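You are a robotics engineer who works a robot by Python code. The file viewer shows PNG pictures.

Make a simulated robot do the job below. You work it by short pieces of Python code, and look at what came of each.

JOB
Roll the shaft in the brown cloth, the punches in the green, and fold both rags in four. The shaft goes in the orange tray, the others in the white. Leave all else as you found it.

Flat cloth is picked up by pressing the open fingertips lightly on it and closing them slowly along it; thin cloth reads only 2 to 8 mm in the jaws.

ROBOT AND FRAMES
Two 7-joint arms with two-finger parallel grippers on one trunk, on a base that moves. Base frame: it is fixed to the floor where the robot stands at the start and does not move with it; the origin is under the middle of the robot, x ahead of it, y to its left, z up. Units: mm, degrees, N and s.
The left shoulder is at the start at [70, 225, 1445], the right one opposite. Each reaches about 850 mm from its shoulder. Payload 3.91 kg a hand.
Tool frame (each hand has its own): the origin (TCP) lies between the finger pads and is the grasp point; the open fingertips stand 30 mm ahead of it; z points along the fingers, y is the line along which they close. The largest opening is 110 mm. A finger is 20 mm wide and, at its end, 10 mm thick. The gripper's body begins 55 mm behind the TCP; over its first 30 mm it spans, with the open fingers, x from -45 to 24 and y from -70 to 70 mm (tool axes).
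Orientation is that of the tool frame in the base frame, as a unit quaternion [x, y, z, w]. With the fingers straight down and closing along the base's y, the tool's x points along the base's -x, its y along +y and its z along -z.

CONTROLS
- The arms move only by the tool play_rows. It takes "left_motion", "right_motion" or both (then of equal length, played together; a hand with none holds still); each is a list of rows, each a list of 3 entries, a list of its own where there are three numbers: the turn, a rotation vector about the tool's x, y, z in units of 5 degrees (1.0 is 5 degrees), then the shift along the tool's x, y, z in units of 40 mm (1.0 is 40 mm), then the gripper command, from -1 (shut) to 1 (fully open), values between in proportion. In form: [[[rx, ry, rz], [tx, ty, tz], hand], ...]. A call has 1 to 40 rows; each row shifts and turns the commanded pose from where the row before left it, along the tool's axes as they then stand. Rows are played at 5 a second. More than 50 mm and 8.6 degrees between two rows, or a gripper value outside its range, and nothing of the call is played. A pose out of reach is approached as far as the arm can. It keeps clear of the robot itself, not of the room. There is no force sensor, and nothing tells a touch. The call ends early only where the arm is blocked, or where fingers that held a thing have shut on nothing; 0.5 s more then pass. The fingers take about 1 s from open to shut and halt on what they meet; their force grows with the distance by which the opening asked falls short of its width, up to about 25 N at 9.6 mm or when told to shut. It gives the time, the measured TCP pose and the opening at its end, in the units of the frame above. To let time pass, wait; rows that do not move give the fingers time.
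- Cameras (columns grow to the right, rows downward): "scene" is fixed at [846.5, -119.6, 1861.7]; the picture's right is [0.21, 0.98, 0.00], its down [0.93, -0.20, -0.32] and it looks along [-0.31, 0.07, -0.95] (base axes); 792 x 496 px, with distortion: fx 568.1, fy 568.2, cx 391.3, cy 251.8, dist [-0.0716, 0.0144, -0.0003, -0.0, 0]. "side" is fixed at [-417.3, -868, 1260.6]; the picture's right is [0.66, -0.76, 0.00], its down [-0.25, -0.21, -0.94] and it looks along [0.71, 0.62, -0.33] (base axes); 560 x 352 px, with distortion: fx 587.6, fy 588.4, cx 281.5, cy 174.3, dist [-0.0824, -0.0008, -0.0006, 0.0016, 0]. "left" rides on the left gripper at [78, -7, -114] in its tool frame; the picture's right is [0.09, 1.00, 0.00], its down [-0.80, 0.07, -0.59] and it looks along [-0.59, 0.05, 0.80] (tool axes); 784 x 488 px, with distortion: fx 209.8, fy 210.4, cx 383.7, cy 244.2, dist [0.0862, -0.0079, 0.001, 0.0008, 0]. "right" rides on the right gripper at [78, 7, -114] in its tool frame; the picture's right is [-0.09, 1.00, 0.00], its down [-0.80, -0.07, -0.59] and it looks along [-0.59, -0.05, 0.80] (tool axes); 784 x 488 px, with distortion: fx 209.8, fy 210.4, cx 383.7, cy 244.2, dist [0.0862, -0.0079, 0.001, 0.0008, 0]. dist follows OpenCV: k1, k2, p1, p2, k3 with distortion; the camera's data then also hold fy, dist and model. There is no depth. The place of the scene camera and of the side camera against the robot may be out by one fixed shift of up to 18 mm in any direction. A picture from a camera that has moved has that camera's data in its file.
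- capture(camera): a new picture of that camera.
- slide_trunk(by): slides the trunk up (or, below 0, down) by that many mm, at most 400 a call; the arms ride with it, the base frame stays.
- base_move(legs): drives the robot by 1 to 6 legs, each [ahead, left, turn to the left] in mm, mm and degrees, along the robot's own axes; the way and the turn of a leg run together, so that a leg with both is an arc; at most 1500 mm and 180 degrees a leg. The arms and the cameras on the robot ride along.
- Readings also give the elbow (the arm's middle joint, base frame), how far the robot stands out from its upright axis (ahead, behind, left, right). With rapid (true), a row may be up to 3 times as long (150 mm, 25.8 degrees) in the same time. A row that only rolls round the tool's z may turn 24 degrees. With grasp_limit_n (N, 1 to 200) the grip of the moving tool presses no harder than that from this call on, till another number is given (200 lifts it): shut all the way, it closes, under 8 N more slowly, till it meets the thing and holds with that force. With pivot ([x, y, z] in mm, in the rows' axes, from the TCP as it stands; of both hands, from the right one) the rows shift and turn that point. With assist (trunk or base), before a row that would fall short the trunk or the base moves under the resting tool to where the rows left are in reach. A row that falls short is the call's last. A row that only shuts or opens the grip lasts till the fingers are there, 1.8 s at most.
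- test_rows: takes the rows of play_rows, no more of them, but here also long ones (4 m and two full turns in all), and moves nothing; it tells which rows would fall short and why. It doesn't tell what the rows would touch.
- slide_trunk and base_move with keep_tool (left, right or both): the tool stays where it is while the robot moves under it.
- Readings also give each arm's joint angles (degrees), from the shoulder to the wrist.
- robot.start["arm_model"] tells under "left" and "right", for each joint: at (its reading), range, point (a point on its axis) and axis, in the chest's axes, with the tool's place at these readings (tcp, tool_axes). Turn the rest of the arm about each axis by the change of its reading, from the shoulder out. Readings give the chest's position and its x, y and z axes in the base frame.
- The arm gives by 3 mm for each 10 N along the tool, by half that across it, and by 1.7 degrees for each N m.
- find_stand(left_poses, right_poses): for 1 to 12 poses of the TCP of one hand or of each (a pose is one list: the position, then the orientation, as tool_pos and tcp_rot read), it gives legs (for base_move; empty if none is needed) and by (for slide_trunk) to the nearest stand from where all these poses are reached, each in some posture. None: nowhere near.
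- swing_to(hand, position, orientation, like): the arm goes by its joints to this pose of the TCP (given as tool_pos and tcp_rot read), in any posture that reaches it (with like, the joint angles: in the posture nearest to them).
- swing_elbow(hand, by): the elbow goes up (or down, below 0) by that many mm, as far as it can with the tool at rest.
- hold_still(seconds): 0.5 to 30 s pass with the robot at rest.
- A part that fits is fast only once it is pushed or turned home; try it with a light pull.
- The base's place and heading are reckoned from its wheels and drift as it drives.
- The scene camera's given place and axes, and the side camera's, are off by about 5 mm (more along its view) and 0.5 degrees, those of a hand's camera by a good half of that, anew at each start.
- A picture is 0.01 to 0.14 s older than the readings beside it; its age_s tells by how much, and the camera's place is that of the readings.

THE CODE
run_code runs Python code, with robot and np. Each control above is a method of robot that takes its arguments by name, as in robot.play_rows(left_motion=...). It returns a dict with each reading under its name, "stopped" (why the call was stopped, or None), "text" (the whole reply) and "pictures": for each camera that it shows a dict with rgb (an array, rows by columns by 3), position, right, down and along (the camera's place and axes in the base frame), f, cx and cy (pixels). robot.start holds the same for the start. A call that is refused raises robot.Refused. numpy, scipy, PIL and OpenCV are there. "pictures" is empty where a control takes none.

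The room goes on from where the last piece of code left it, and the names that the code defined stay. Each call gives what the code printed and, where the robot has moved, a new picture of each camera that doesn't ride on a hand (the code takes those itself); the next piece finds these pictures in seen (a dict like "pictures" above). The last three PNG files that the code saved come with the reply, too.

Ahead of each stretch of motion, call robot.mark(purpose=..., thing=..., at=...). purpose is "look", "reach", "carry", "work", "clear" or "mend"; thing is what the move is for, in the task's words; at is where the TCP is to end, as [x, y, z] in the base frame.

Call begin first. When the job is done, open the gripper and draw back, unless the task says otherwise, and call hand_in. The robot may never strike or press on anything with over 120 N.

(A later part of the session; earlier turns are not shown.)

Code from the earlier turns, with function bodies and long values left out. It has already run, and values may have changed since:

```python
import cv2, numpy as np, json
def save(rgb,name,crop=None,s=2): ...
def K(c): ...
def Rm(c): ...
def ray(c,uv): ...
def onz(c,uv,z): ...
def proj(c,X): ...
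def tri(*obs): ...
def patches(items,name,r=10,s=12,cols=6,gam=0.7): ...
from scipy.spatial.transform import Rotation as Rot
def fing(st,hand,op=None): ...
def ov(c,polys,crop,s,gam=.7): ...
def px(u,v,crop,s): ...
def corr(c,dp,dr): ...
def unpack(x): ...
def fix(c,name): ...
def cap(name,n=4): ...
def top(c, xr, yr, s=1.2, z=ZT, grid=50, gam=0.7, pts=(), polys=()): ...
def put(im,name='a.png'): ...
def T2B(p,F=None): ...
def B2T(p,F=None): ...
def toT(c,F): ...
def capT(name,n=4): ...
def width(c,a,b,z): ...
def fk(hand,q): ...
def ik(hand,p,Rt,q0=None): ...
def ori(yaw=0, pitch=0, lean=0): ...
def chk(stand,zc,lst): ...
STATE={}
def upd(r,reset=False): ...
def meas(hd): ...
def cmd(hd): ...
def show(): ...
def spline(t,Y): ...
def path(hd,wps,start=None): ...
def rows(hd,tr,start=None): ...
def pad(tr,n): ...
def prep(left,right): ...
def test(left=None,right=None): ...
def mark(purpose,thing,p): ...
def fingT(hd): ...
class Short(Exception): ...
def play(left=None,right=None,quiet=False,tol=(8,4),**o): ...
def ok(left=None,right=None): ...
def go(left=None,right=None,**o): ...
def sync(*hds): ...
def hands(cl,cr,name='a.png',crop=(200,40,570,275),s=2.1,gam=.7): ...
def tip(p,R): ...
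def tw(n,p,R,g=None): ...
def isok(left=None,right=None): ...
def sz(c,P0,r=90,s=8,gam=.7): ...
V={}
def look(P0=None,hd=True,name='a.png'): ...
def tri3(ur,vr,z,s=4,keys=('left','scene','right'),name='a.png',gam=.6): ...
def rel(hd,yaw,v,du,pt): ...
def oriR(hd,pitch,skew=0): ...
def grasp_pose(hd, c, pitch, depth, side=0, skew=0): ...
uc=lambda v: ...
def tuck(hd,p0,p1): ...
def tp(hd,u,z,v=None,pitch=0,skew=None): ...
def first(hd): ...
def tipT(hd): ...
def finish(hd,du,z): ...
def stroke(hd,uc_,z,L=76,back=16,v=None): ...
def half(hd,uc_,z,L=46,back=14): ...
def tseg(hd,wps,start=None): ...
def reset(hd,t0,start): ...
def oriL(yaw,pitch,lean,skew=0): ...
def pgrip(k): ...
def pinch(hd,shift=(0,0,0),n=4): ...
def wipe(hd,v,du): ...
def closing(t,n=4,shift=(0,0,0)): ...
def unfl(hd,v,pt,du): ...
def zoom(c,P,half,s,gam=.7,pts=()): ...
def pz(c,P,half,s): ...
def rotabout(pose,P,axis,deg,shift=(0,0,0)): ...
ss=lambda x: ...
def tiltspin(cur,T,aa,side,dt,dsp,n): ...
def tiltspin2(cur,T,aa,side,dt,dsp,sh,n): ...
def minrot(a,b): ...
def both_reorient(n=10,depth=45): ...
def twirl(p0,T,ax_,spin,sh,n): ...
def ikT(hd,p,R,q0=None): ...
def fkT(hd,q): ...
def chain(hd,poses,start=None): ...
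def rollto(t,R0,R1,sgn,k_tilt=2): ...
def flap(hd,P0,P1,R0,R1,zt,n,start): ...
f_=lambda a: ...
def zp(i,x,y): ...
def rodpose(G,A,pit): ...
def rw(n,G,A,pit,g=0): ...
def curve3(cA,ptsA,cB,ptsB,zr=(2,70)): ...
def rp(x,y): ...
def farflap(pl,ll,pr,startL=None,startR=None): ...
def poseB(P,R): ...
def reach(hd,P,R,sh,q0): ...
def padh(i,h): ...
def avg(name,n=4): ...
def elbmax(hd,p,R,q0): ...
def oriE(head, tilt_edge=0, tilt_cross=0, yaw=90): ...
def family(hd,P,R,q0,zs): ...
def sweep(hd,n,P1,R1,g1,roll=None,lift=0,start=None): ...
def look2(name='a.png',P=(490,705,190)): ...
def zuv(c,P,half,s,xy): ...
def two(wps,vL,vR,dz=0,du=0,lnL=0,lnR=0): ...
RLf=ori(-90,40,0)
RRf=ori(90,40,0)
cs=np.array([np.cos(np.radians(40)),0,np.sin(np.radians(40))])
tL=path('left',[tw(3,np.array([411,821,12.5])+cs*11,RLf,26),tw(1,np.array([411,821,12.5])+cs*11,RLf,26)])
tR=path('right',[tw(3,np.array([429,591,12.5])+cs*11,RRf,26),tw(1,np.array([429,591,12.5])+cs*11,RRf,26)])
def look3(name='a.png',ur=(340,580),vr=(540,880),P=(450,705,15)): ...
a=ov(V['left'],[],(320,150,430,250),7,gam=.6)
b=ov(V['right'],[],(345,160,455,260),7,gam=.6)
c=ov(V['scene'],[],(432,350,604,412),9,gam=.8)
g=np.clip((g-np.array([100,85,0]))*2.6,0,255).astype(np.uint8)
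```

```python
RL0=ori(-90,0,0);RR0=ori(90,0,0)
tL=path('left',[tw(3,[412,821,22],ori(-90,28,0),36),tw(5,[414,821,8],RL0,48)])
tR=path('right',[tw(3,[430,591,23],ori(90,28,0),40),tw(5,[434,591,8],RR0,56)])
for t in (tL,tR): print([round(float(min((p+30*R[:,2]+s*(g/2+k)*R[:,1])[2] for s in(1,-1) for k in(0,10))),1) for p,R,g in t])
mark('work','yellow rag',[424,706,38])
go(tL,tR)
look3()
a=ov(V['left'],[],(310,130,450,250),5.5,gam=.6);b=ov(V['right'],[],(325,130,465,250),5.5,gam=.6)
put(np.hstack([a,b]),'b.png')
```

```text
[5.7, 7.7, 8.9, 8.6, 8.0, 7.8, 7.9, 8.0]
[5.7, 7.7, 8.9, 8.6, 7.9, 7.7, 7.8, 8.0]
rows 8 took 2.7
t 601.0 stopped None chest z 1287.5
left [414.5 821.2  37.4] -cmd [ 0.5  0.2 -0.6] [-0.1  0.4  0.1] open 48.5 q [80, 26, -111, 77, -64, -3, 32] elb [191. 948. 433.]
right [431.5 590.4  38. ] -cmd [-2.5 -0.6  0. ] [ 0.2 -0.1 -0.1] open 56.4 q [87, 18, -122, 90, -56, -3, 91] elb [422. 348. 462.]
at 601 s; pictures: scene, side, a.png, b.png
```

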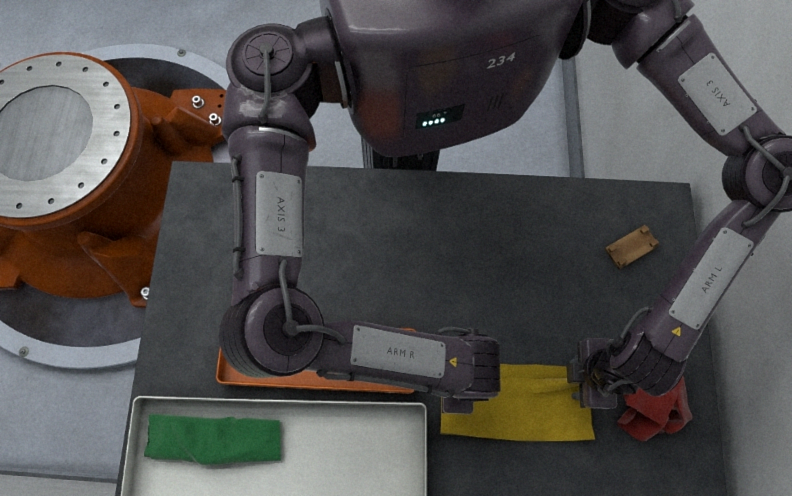

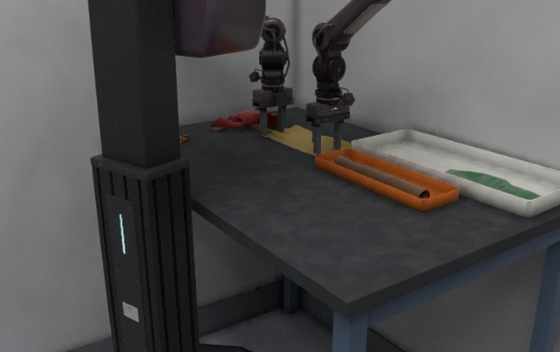

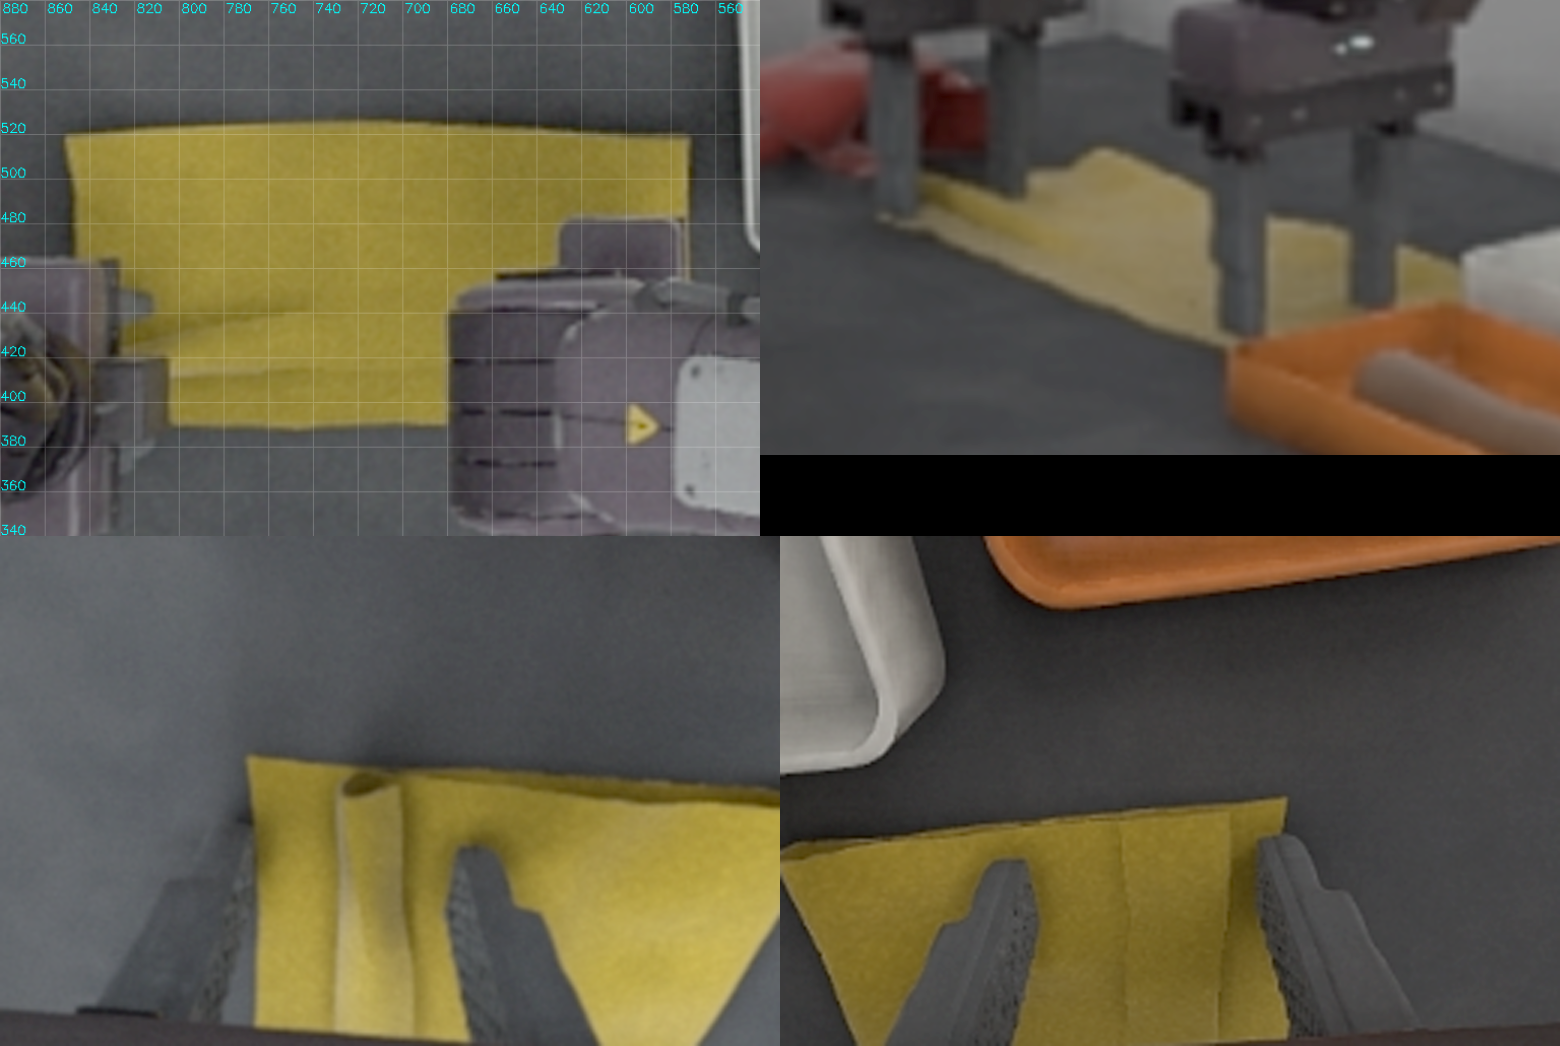

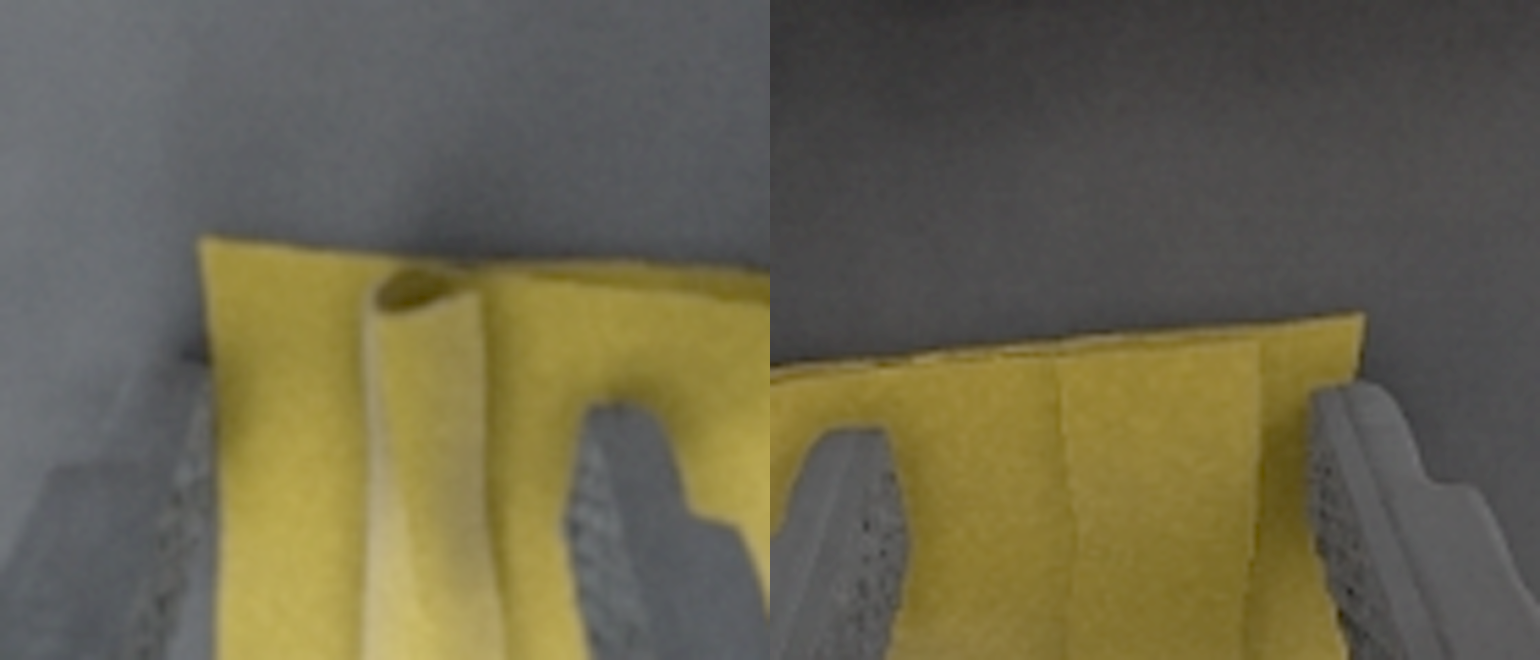

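```python
o=24.2  # far pad ahead of the centre
tL=path('left',[tw(2,[431-o,822,5.3],RL0),tw(2,[424-o,822,9],RL0),tw(2,[416-o,822,15],RL0),tw(2,[406-o,822,13],RL0),tw(3,[394-o,822,5.5],RL0)])
tR=path('right',[tw(4,[462,591,18],RR0,46),tw(5,[492,591,12],RR0,38)])
mark('work','yellow rag',[370,822,35])
go(tL,tR)
look3()
```

```text
rows 11 took 2.5
t 603.5 stopped None chest z 1286.5
left [370.1 822.3  35.4] -cmd [ 0.3  0.3 -0.1] [-0.1  0.4  0.1] open 48.5 q [80, 33, -111, 88, -63, -8, 36] elb [165. 974. 433.]
right [490.5 590.   41.6] -cmd [-1.5 -1.  -0.4] [ 0.1  0.2 -0.3] open 39.3 q [88, 17, -124, 79, -56, 4, 84] elb [421. 356. 466.]
at 604 s; pictures: scene, side, a.png
```

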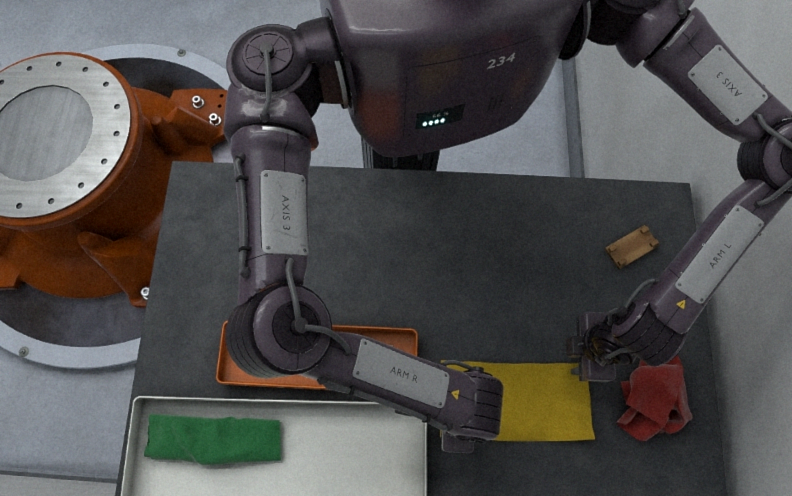

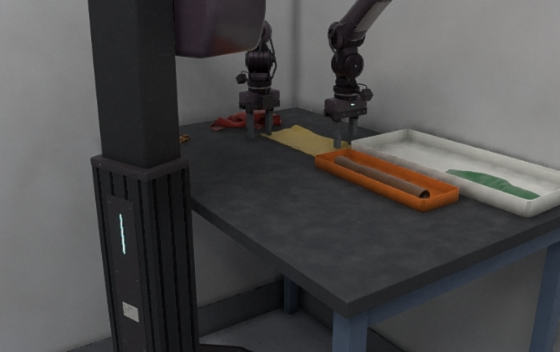

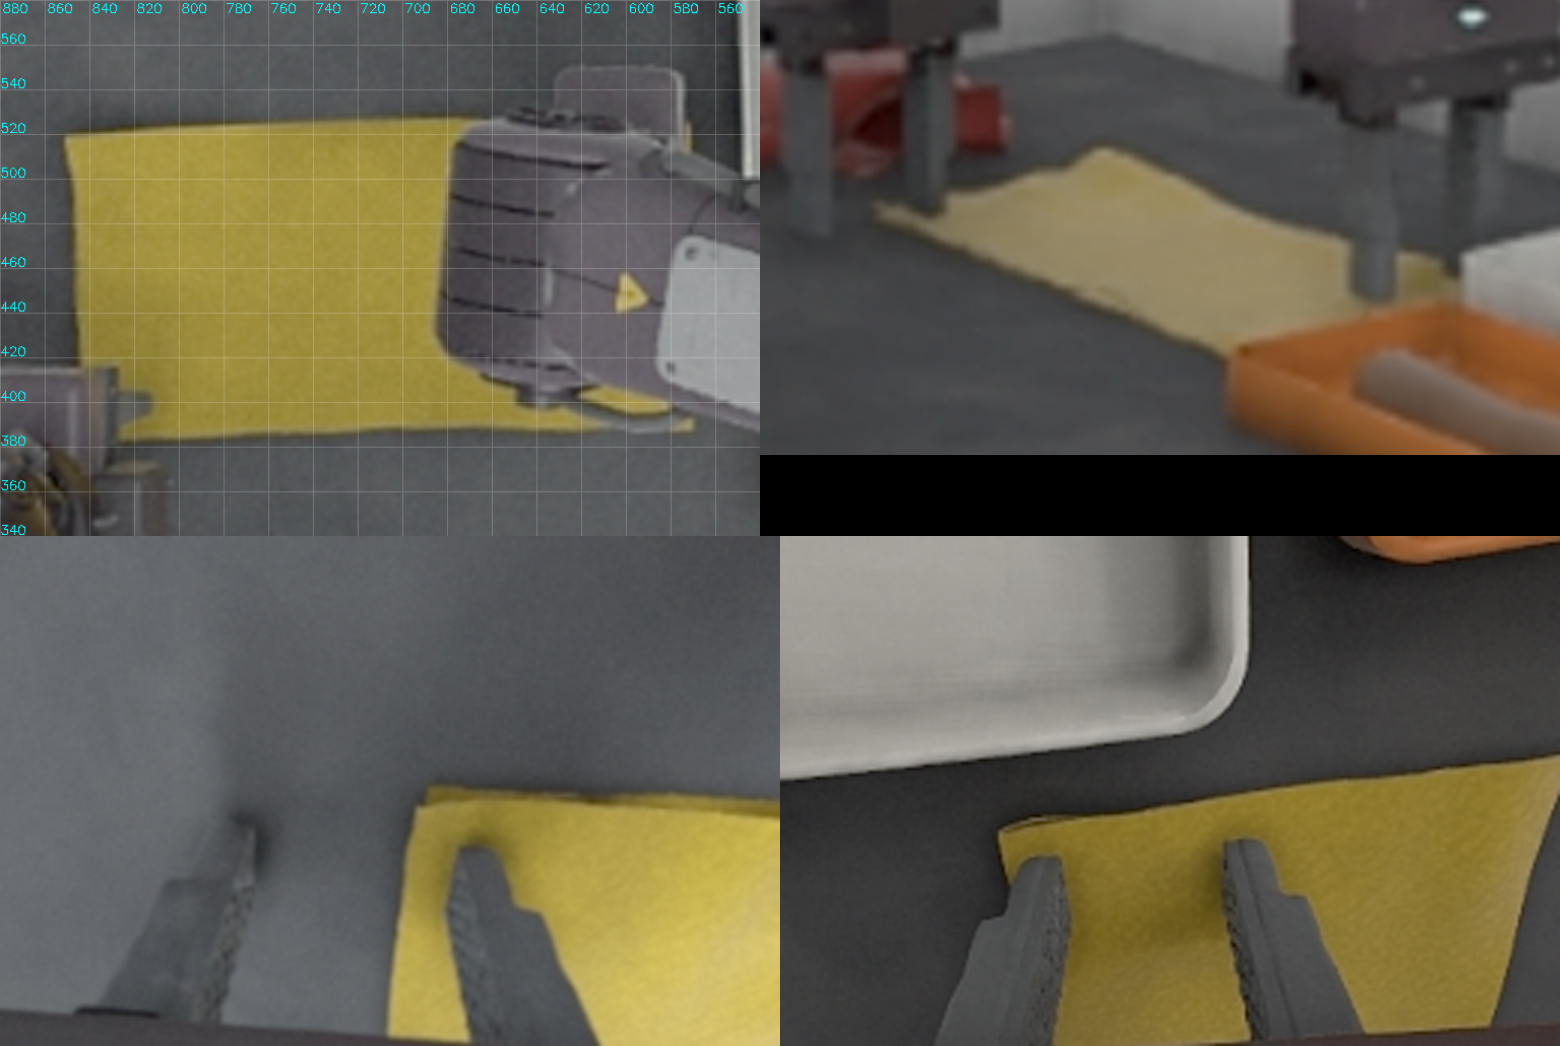

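```python
put(np.hstack([top(V[k],(350,560),(540,880),s=2.4,z=3.5,grid=20,gam=.6) for k in('left','right')]),'a.png')
put(top(V['scene'],(350,560),(540,880),s=4,z=3.5,grid=20,gam=.6),'b.png')
```

```text
at 604 s; pictures: a.png, b.png
```

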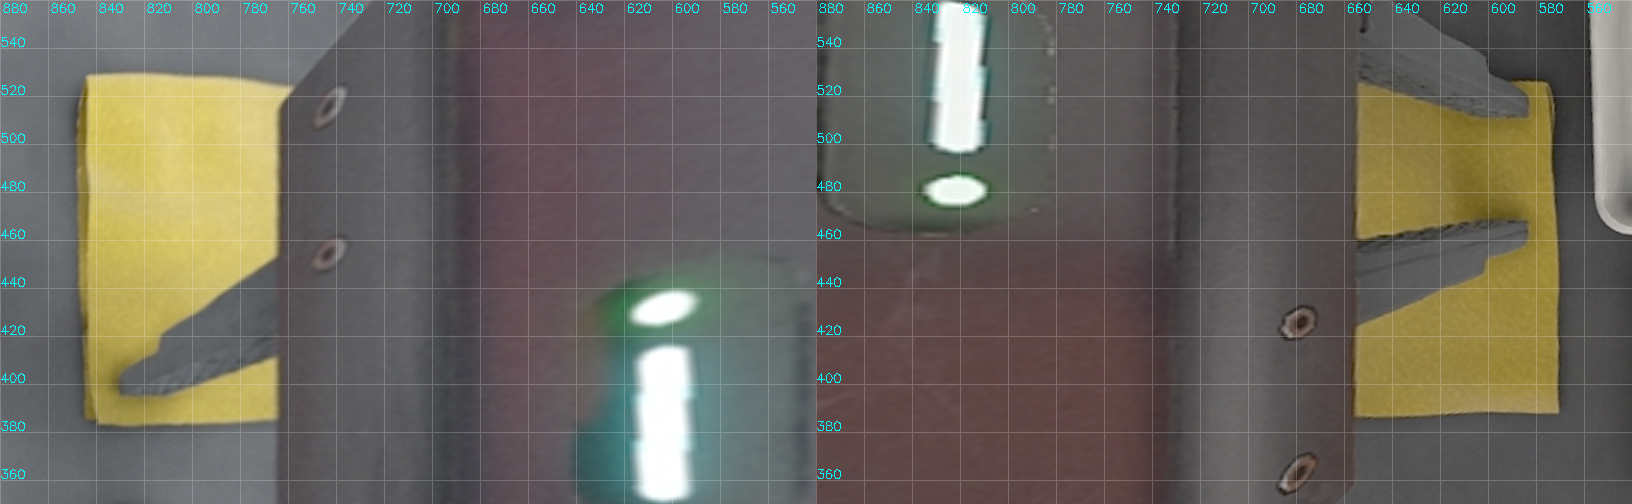

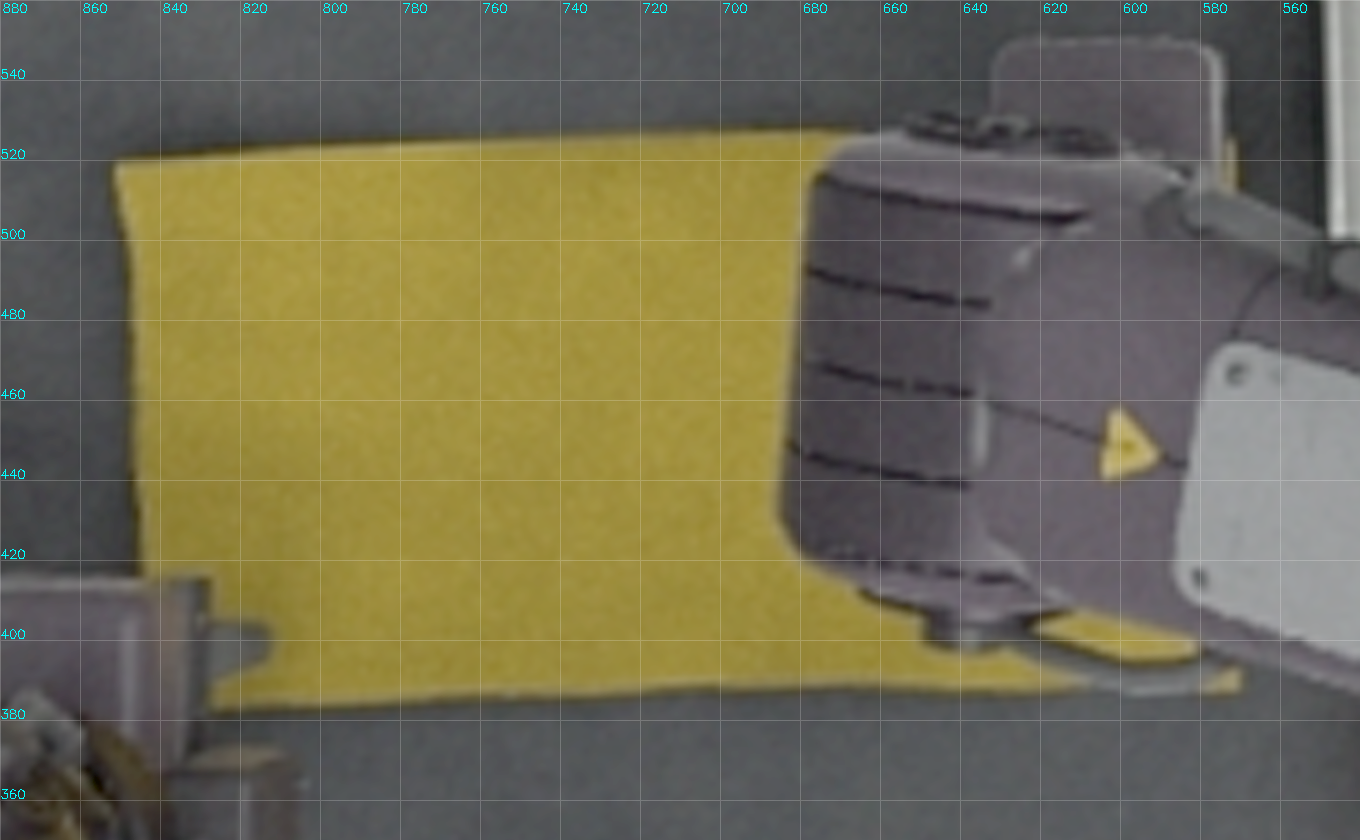

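```python
def hullpts():
    P=[]
    for x in np.linspace(-45,24,4):
        for y in np.linspace(-70,70,8):
            for z in(-55,-85,-110): P.append([x,y,z])
    for z in(-130,-160,-190,-220):
        for a in np.linspace(0,2*np.pi,12,endpoint=False): P.append([52*np.cos(a),52*np.sin(a),z])
    for d in([100,20,-114],[100,-20,-114],[90,0,-95]): P.append(d)
    return np.array(P,float)
HP=hullpts()
from scipy.spatial.distance import cdist
def gapLR(tL,tR):
    n=max(len(tL),len(tR));a=pad(tL,n);b=pad(tR,n)
    return [int(cdist(HP@x[1].T+x[0],HP@y[1].T+y[0]).min()) for x,y in zip(a,b)]
def pairpose(c,head,pit,sep,lnL,lnR):
    """c: midpoint of the tips; head: turn of the pair about the vertical (0: left hand on +v); pit: pitch about the pair's line"""
    Z=Rot.from_euler('z',head,degrees=True).as_matrix();c=np.array(c,float)
    return (c+Z@np.array([0,sep/2,0]),oriL(-90,pit,-lnL,head)),(c-Z@np.array([0,sep/2,0]),oriL(90,pit,lnR,head))
(PL,RL_),(PR,RR_)=pairpose([457,708.2,12],91.4,0,116,5,2)
print(PL,PR,RL_[:,2],RR_[:,2],RL_[:,0],RR_[:,0])
a=sweep('left',8,[385,790,28],RL_,40);tL=a+path('left',[tw(5,PL,RL_,40)],start=a[-1])
b=sweep('right',8,[520,625,28],RR_,40);tR=b+path('right',[tw(5,PR,RR_,40)],start=b[-1])
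# one flowing position path, with the roll done in the first part
def reposition(t,hd,wps):
    Rk=cmd(hd)[1];pp=path(hd,[(n,np.array(P,float)-30*Rk[:,2],None,None) for n,P in wps])
    return [(x[0]+30*Rk[:,2]-30*y[1][:,2],y[1],y[2]) for x,y in zip(pp,t)]
tL=reposition(tL,'left',[(2,[372,820,18]),(5,[385,780,28]),(6,PL)]);tR=reposition(tR,'right',[(7,[520,635,26]),(6,PR)])
print(gapLR(tL,tR));test(tL,tR)
qL=np.array(STATE['left_joint angles']);qR=np.array(STATE['right_joint angles'])
for nm,c,pit in(('far',[665,369,125],42),('far',[665,369,125],50),('end',[517,369,12],25)):
  for ln in(5,15,22):
    (PL2,R2),(PR2,R3)=pairpose(c,0,pit,116,ln,2)
    print(nm,pit,ln,ikT('left',tip(PL2,R2),R2,qL)[1].round(1),ikT('right',tip(PR2,R3),R3,qR)[1].round(1))
```

```text
[399.01731359 706.78293367  12.        ] [514.98268641 709.61706633  12.        ] [ 0.08712973  0.0021294  -0.9961947 ] [-3.48890788e-02 -8.52670721e-04 -9.99390827e-01] [-0.99589732 -0.02433921 -0.08715574] [ 0.9990925   0.02441729 -0.0348995 ]
[145, 151, 149, 144, 121, 88, 61, 49, 46, 42, 40, 33, 31]
left_motion 13 max step 17.0 mm 16.8 deg
right_motion 13 max step 17.2 mm 16.8 deg
every row is in reach
far 42 5 29.7 0.0
far 42 15 14.4 0.0
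far 42 22 7.0 0.0
far 50 5 18.6 0.0
far 50 15 2.1 0.0
far 50 22 0.0 0.0
end 25 5 0.0 0.0
end 25 15 0.0 0.0
end 25 22 0.0 0.0
at 604 s; pictures: scene, side
```

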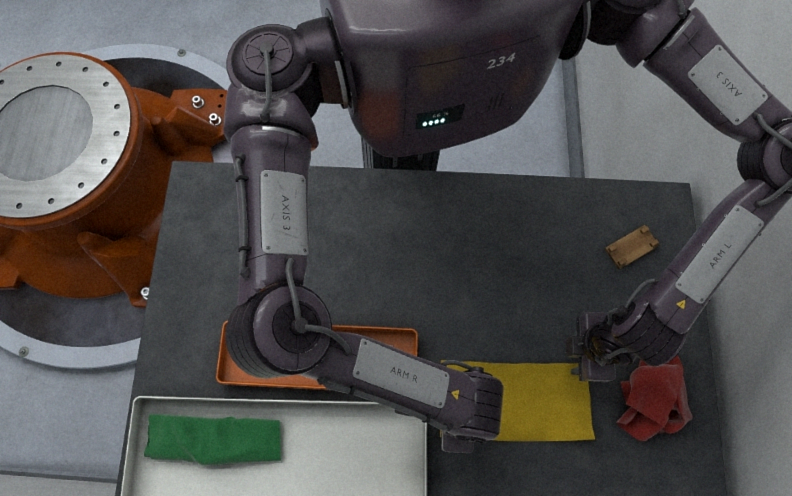

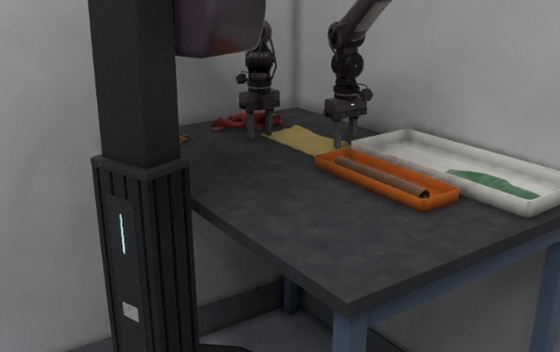

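```python
mark('reach','yellow rag',[457,708,34])
go(tL,tR,rapid=True)
for k in('scene','side','left','right'): V[k]=capT(k)
put(np.hstack([top(V[k],(360,550),(550,870),s=2.4,z=3.5,grid=20,gam=.6) for k in('left','right')]),'a.png')
```

```text
rows 13 took 3.7
t 607.2 stopped None chest z 1286.2
left [396.3 707.4  41.1] -cmd [-0.1  0.7 -0.8] [-0.   0.3 -0.1] open 39.6 q [68, 20, -95, 85, -72, -23, 134] elb [194. 921. 378.]
right [514.5 709.2  41.9] -cmd [-1.5 -0.4 -0.1] [0.1 0.2 0. ] open 39.3 q [82, -10, -127, 39, -60, 22, -14] elb [371. 488. 432.]
at 607 s; pictures: scene, side, a.png
```

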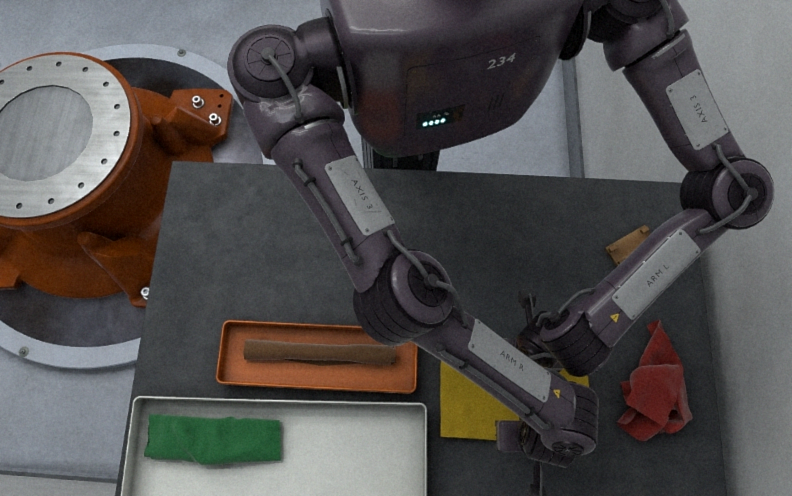

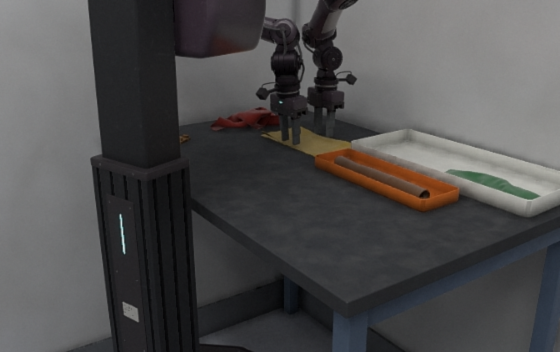

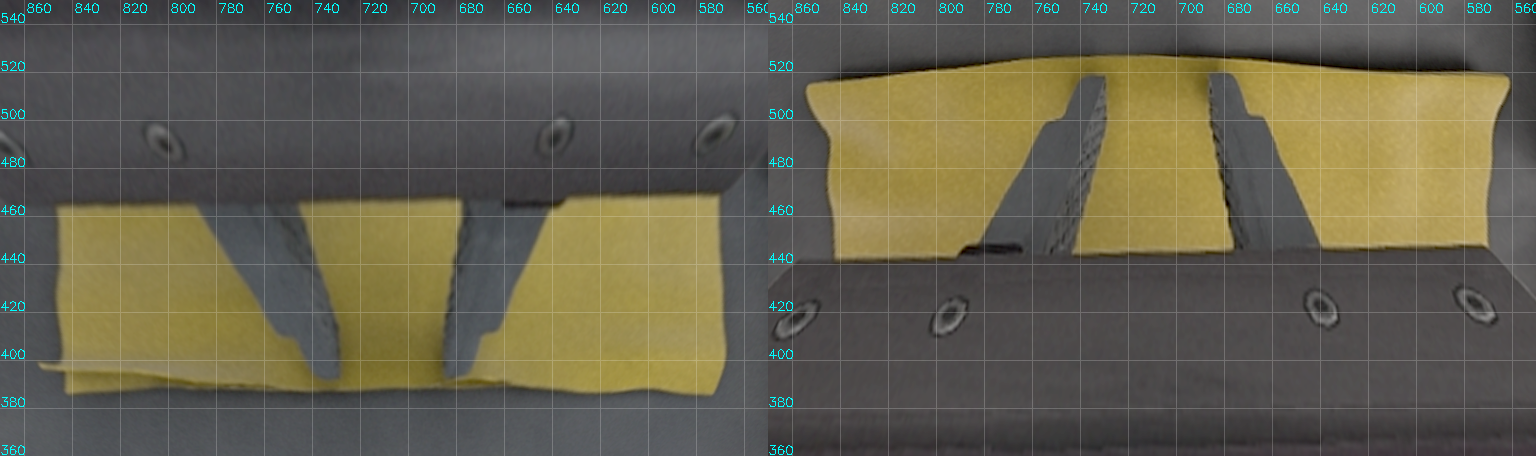

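```python
tL=path('left',[tw(3,[400,706.8,2.2],RL_,40)]);tR=path('right',[tw(3,[516,708.8,1.4],RR_,40)])
tL=tL+closing(tL,8);tR=tR+closing(tR,8)
mark('work','yellow rag',[457,708,32])
go(tL,tR)
for k in('scene','side','left','right'): V[k]=capT(k)
put(np.vstack([np.hstack([top(V[k],(360,550),(550,870),s=2.4,z=3.5,grid=20,gam=.6) for k in('left','right')]),np.hstack([ov(V[k],[],(256,130,512,270),3) for k in('left','right')])]),'a.png')
```

```text
rows 12 took 6.1
t 613.3 stopped None chest z 1286.3
left [397.9 706.8  33.9] -cmd [0.6 0.  1.8] [ 0.2 -0.  -0.2] open 2.5 q [68, 20, -96, 84, -71, -23, 133] elb [195. 918. 374.]
right [515.7 708.3  32.6] -cmd [-1.4 -0.5  1.2] [ 0.  -0.  -0.2] open 3.7 q [80, -11, -128, 36, -59, 23, -15] elb [366. 491. 424.]
at 613 s; pictures: scene, side, a.png
```

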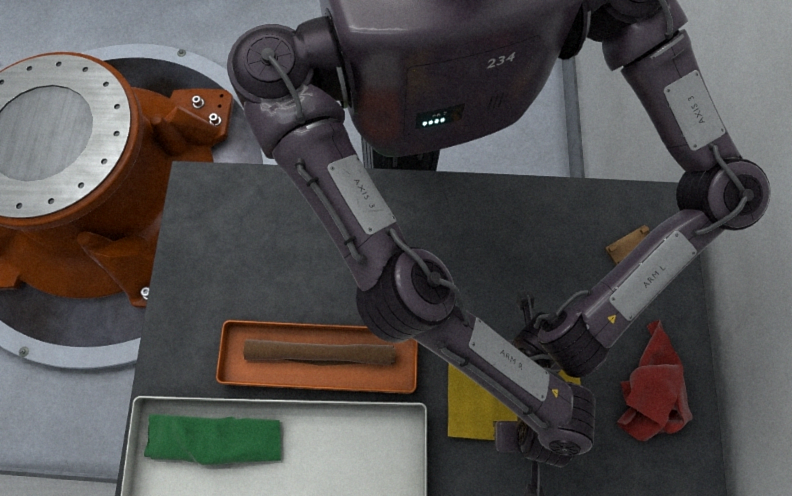

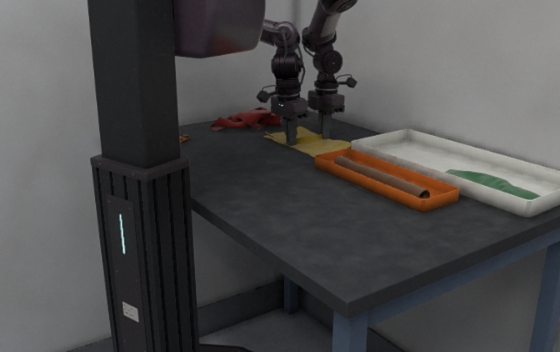

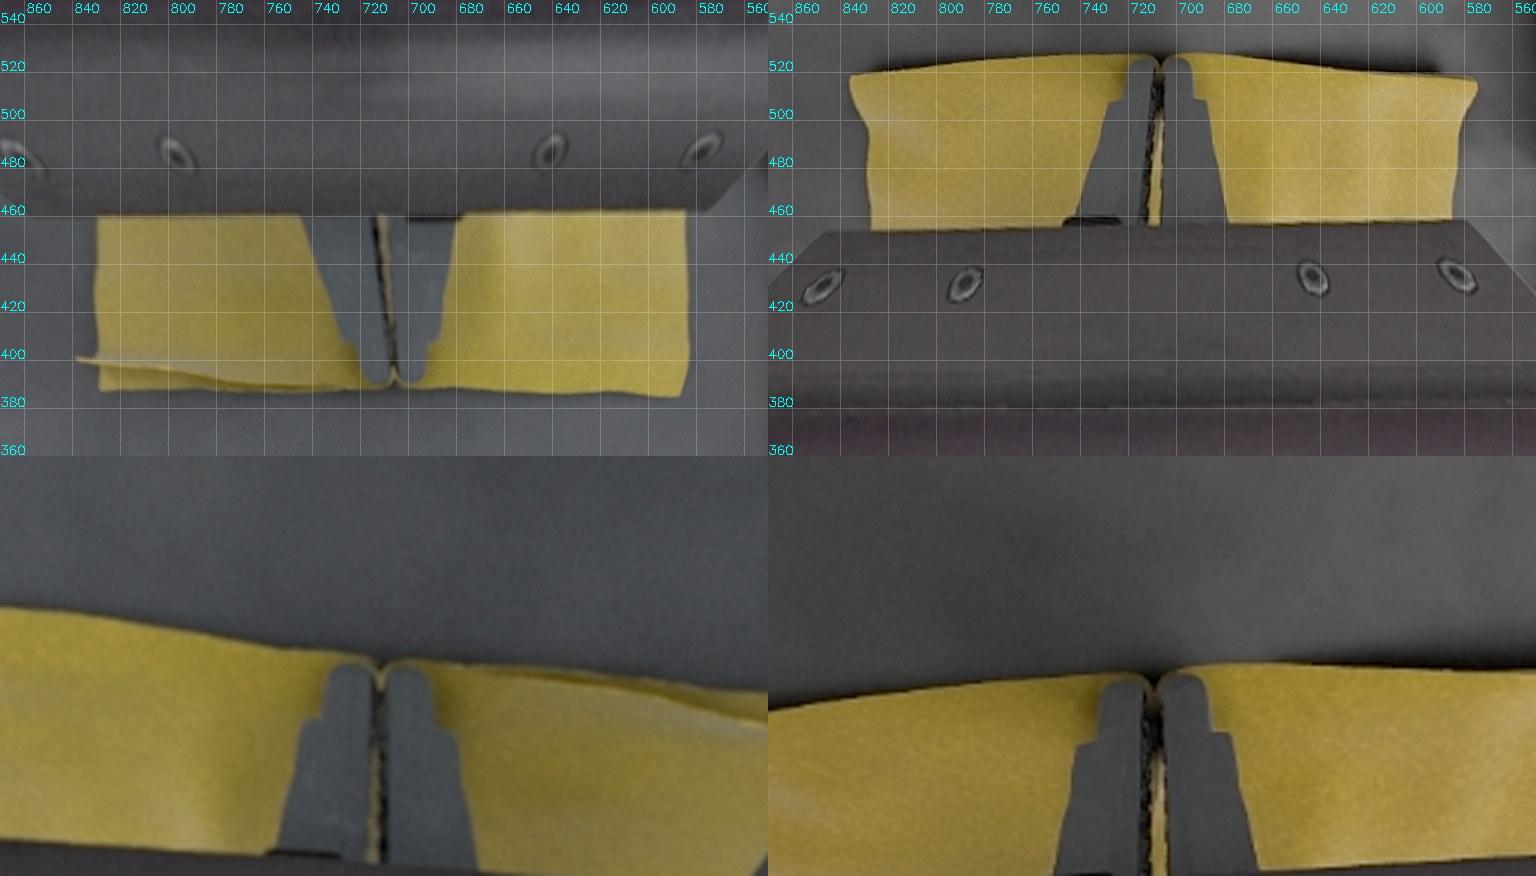

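```python
tL=path('left',[tw(6,[400,706.8,70],RL_)]);tR=path('right',[tw(6,[516.5,708.8,69],RR_)])
mark('work','yellow rag',[457,708,100])
go(tL,tR)
for k in('scene','side','left','right'): V[k]=capT(k)
put(np.vstack([np.hstack([zoom(V['side'],[457,708,40],(64,32),6),zoom(V['scene'],[457,708,40],(96,48),4)]),np.hstack([ov(V[k],[],(256,100,512,270),3) for k in('left','right')])]),'a.png')
```

```text
rows 6 took 2.5
t 615.8 stopped None chest z 1286.6
left [397.4 706.6  99.3] -cmd [-0.  -0.1 -0.6] [ 0.3  0.1 -0.2] open 2.5 q [80, 21, -101, 93, -74, -14, 143] elb [209. 928. 434.]
right [517.2 708.   99.7] -cmd [-0.4 -0.8  0.7] [ 0.5  0.  -0.2] open 3.7 q [89, -5, -121, 49, -64, 21, -12] elb [388. 468. 472.]
at 616 s; pictures: scene, side, a.png
```

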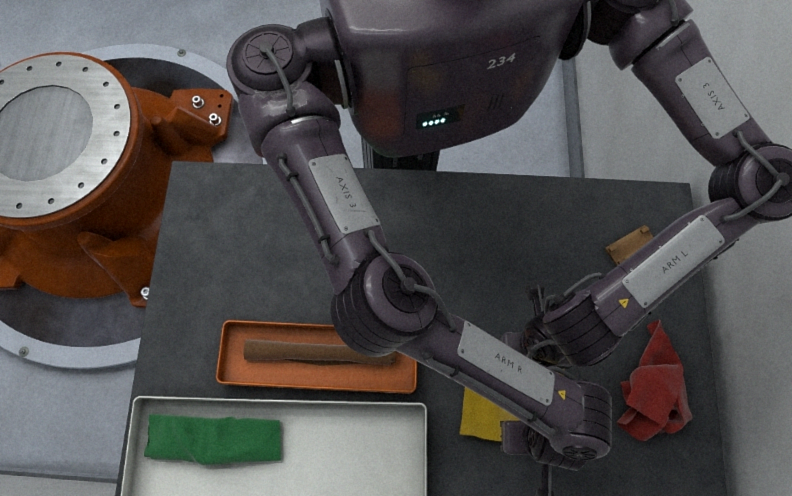

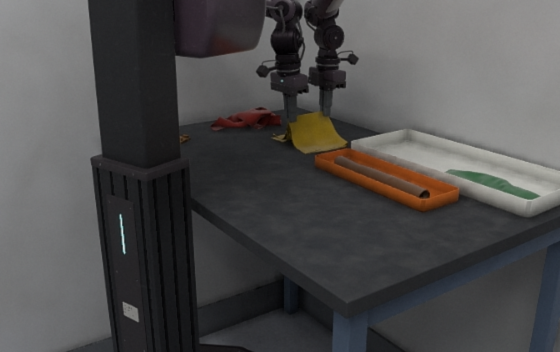

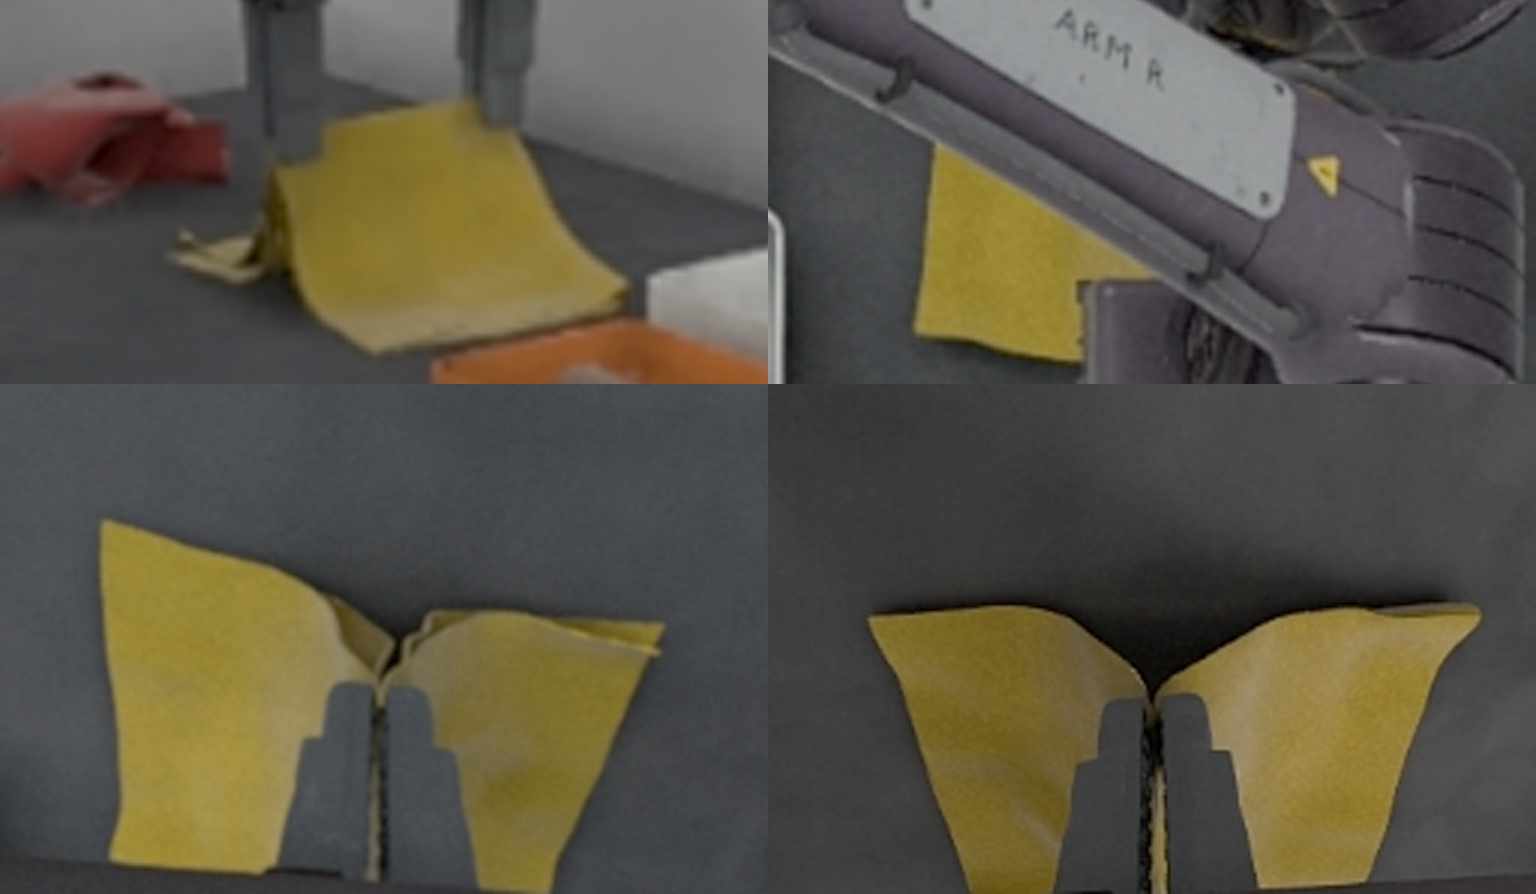

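```python
V['left']=capT('left',8);V['side']=capT('side',8)
a=ov(V['left'],[],(340,150,430,225),10,gam=.55);b=zoom(V['side'],[400,715,40],(26,26),14.4,gam=.55)
put(np.hstack([a,padh(b,a.shape[0])]),'a.png')
```

```text
at 616 s; pictures: a.png
```

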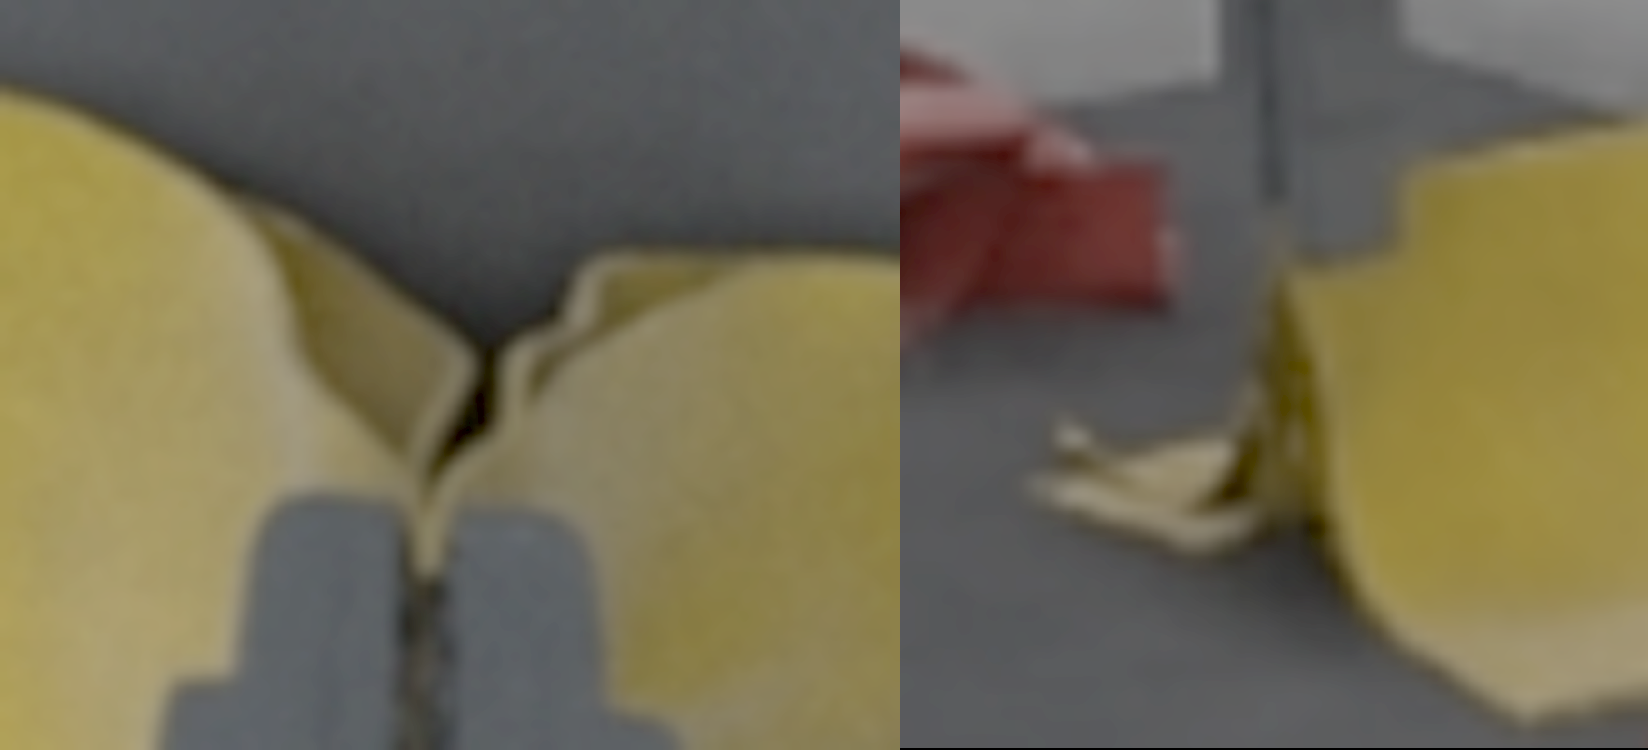

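```python
tL=path('left',[tw(6,[400,706.8,140],RL_)]);tR=path('right',[tw(6,[516.5,708.8,139],RR_)])
mark('work','yellow rag',[457,708,170])
go(tL,tR)
for k in('scene','side','left','right'): V[k]=capT(k)
put(np.vstack([np.hstack([zoom(V['side'],[457,708,80],(64,42),6),ov(V['left'],[],(340,150,436,213),8,gam=.55)]),np.hstack([ov(V[k],[],(256,100,512,270),3) for k in('left','right')])]),'a.png')
```

```text
rows 6 took 1.5
t 617.3 stopped None chest z 1286.4
left [398.1 706.3 169.3] -cmd [ 0.7 -0.4 -0.6] [ 0.3  0.1 -0.2] open 2.5 q [95, 21, -106, 100, -73, -2, 151] elb [213. 929. 508.]
right [516.9 707.5 169.3] -cmd [-0.6 -1.4  0.3] [ 0.5  0.  -0.2] open 3.7 q [97, -2, -117, 56, -70, 23, -11] elb [394. 453. 515.]
at 618 s; pictures: scene, side, a.png
```

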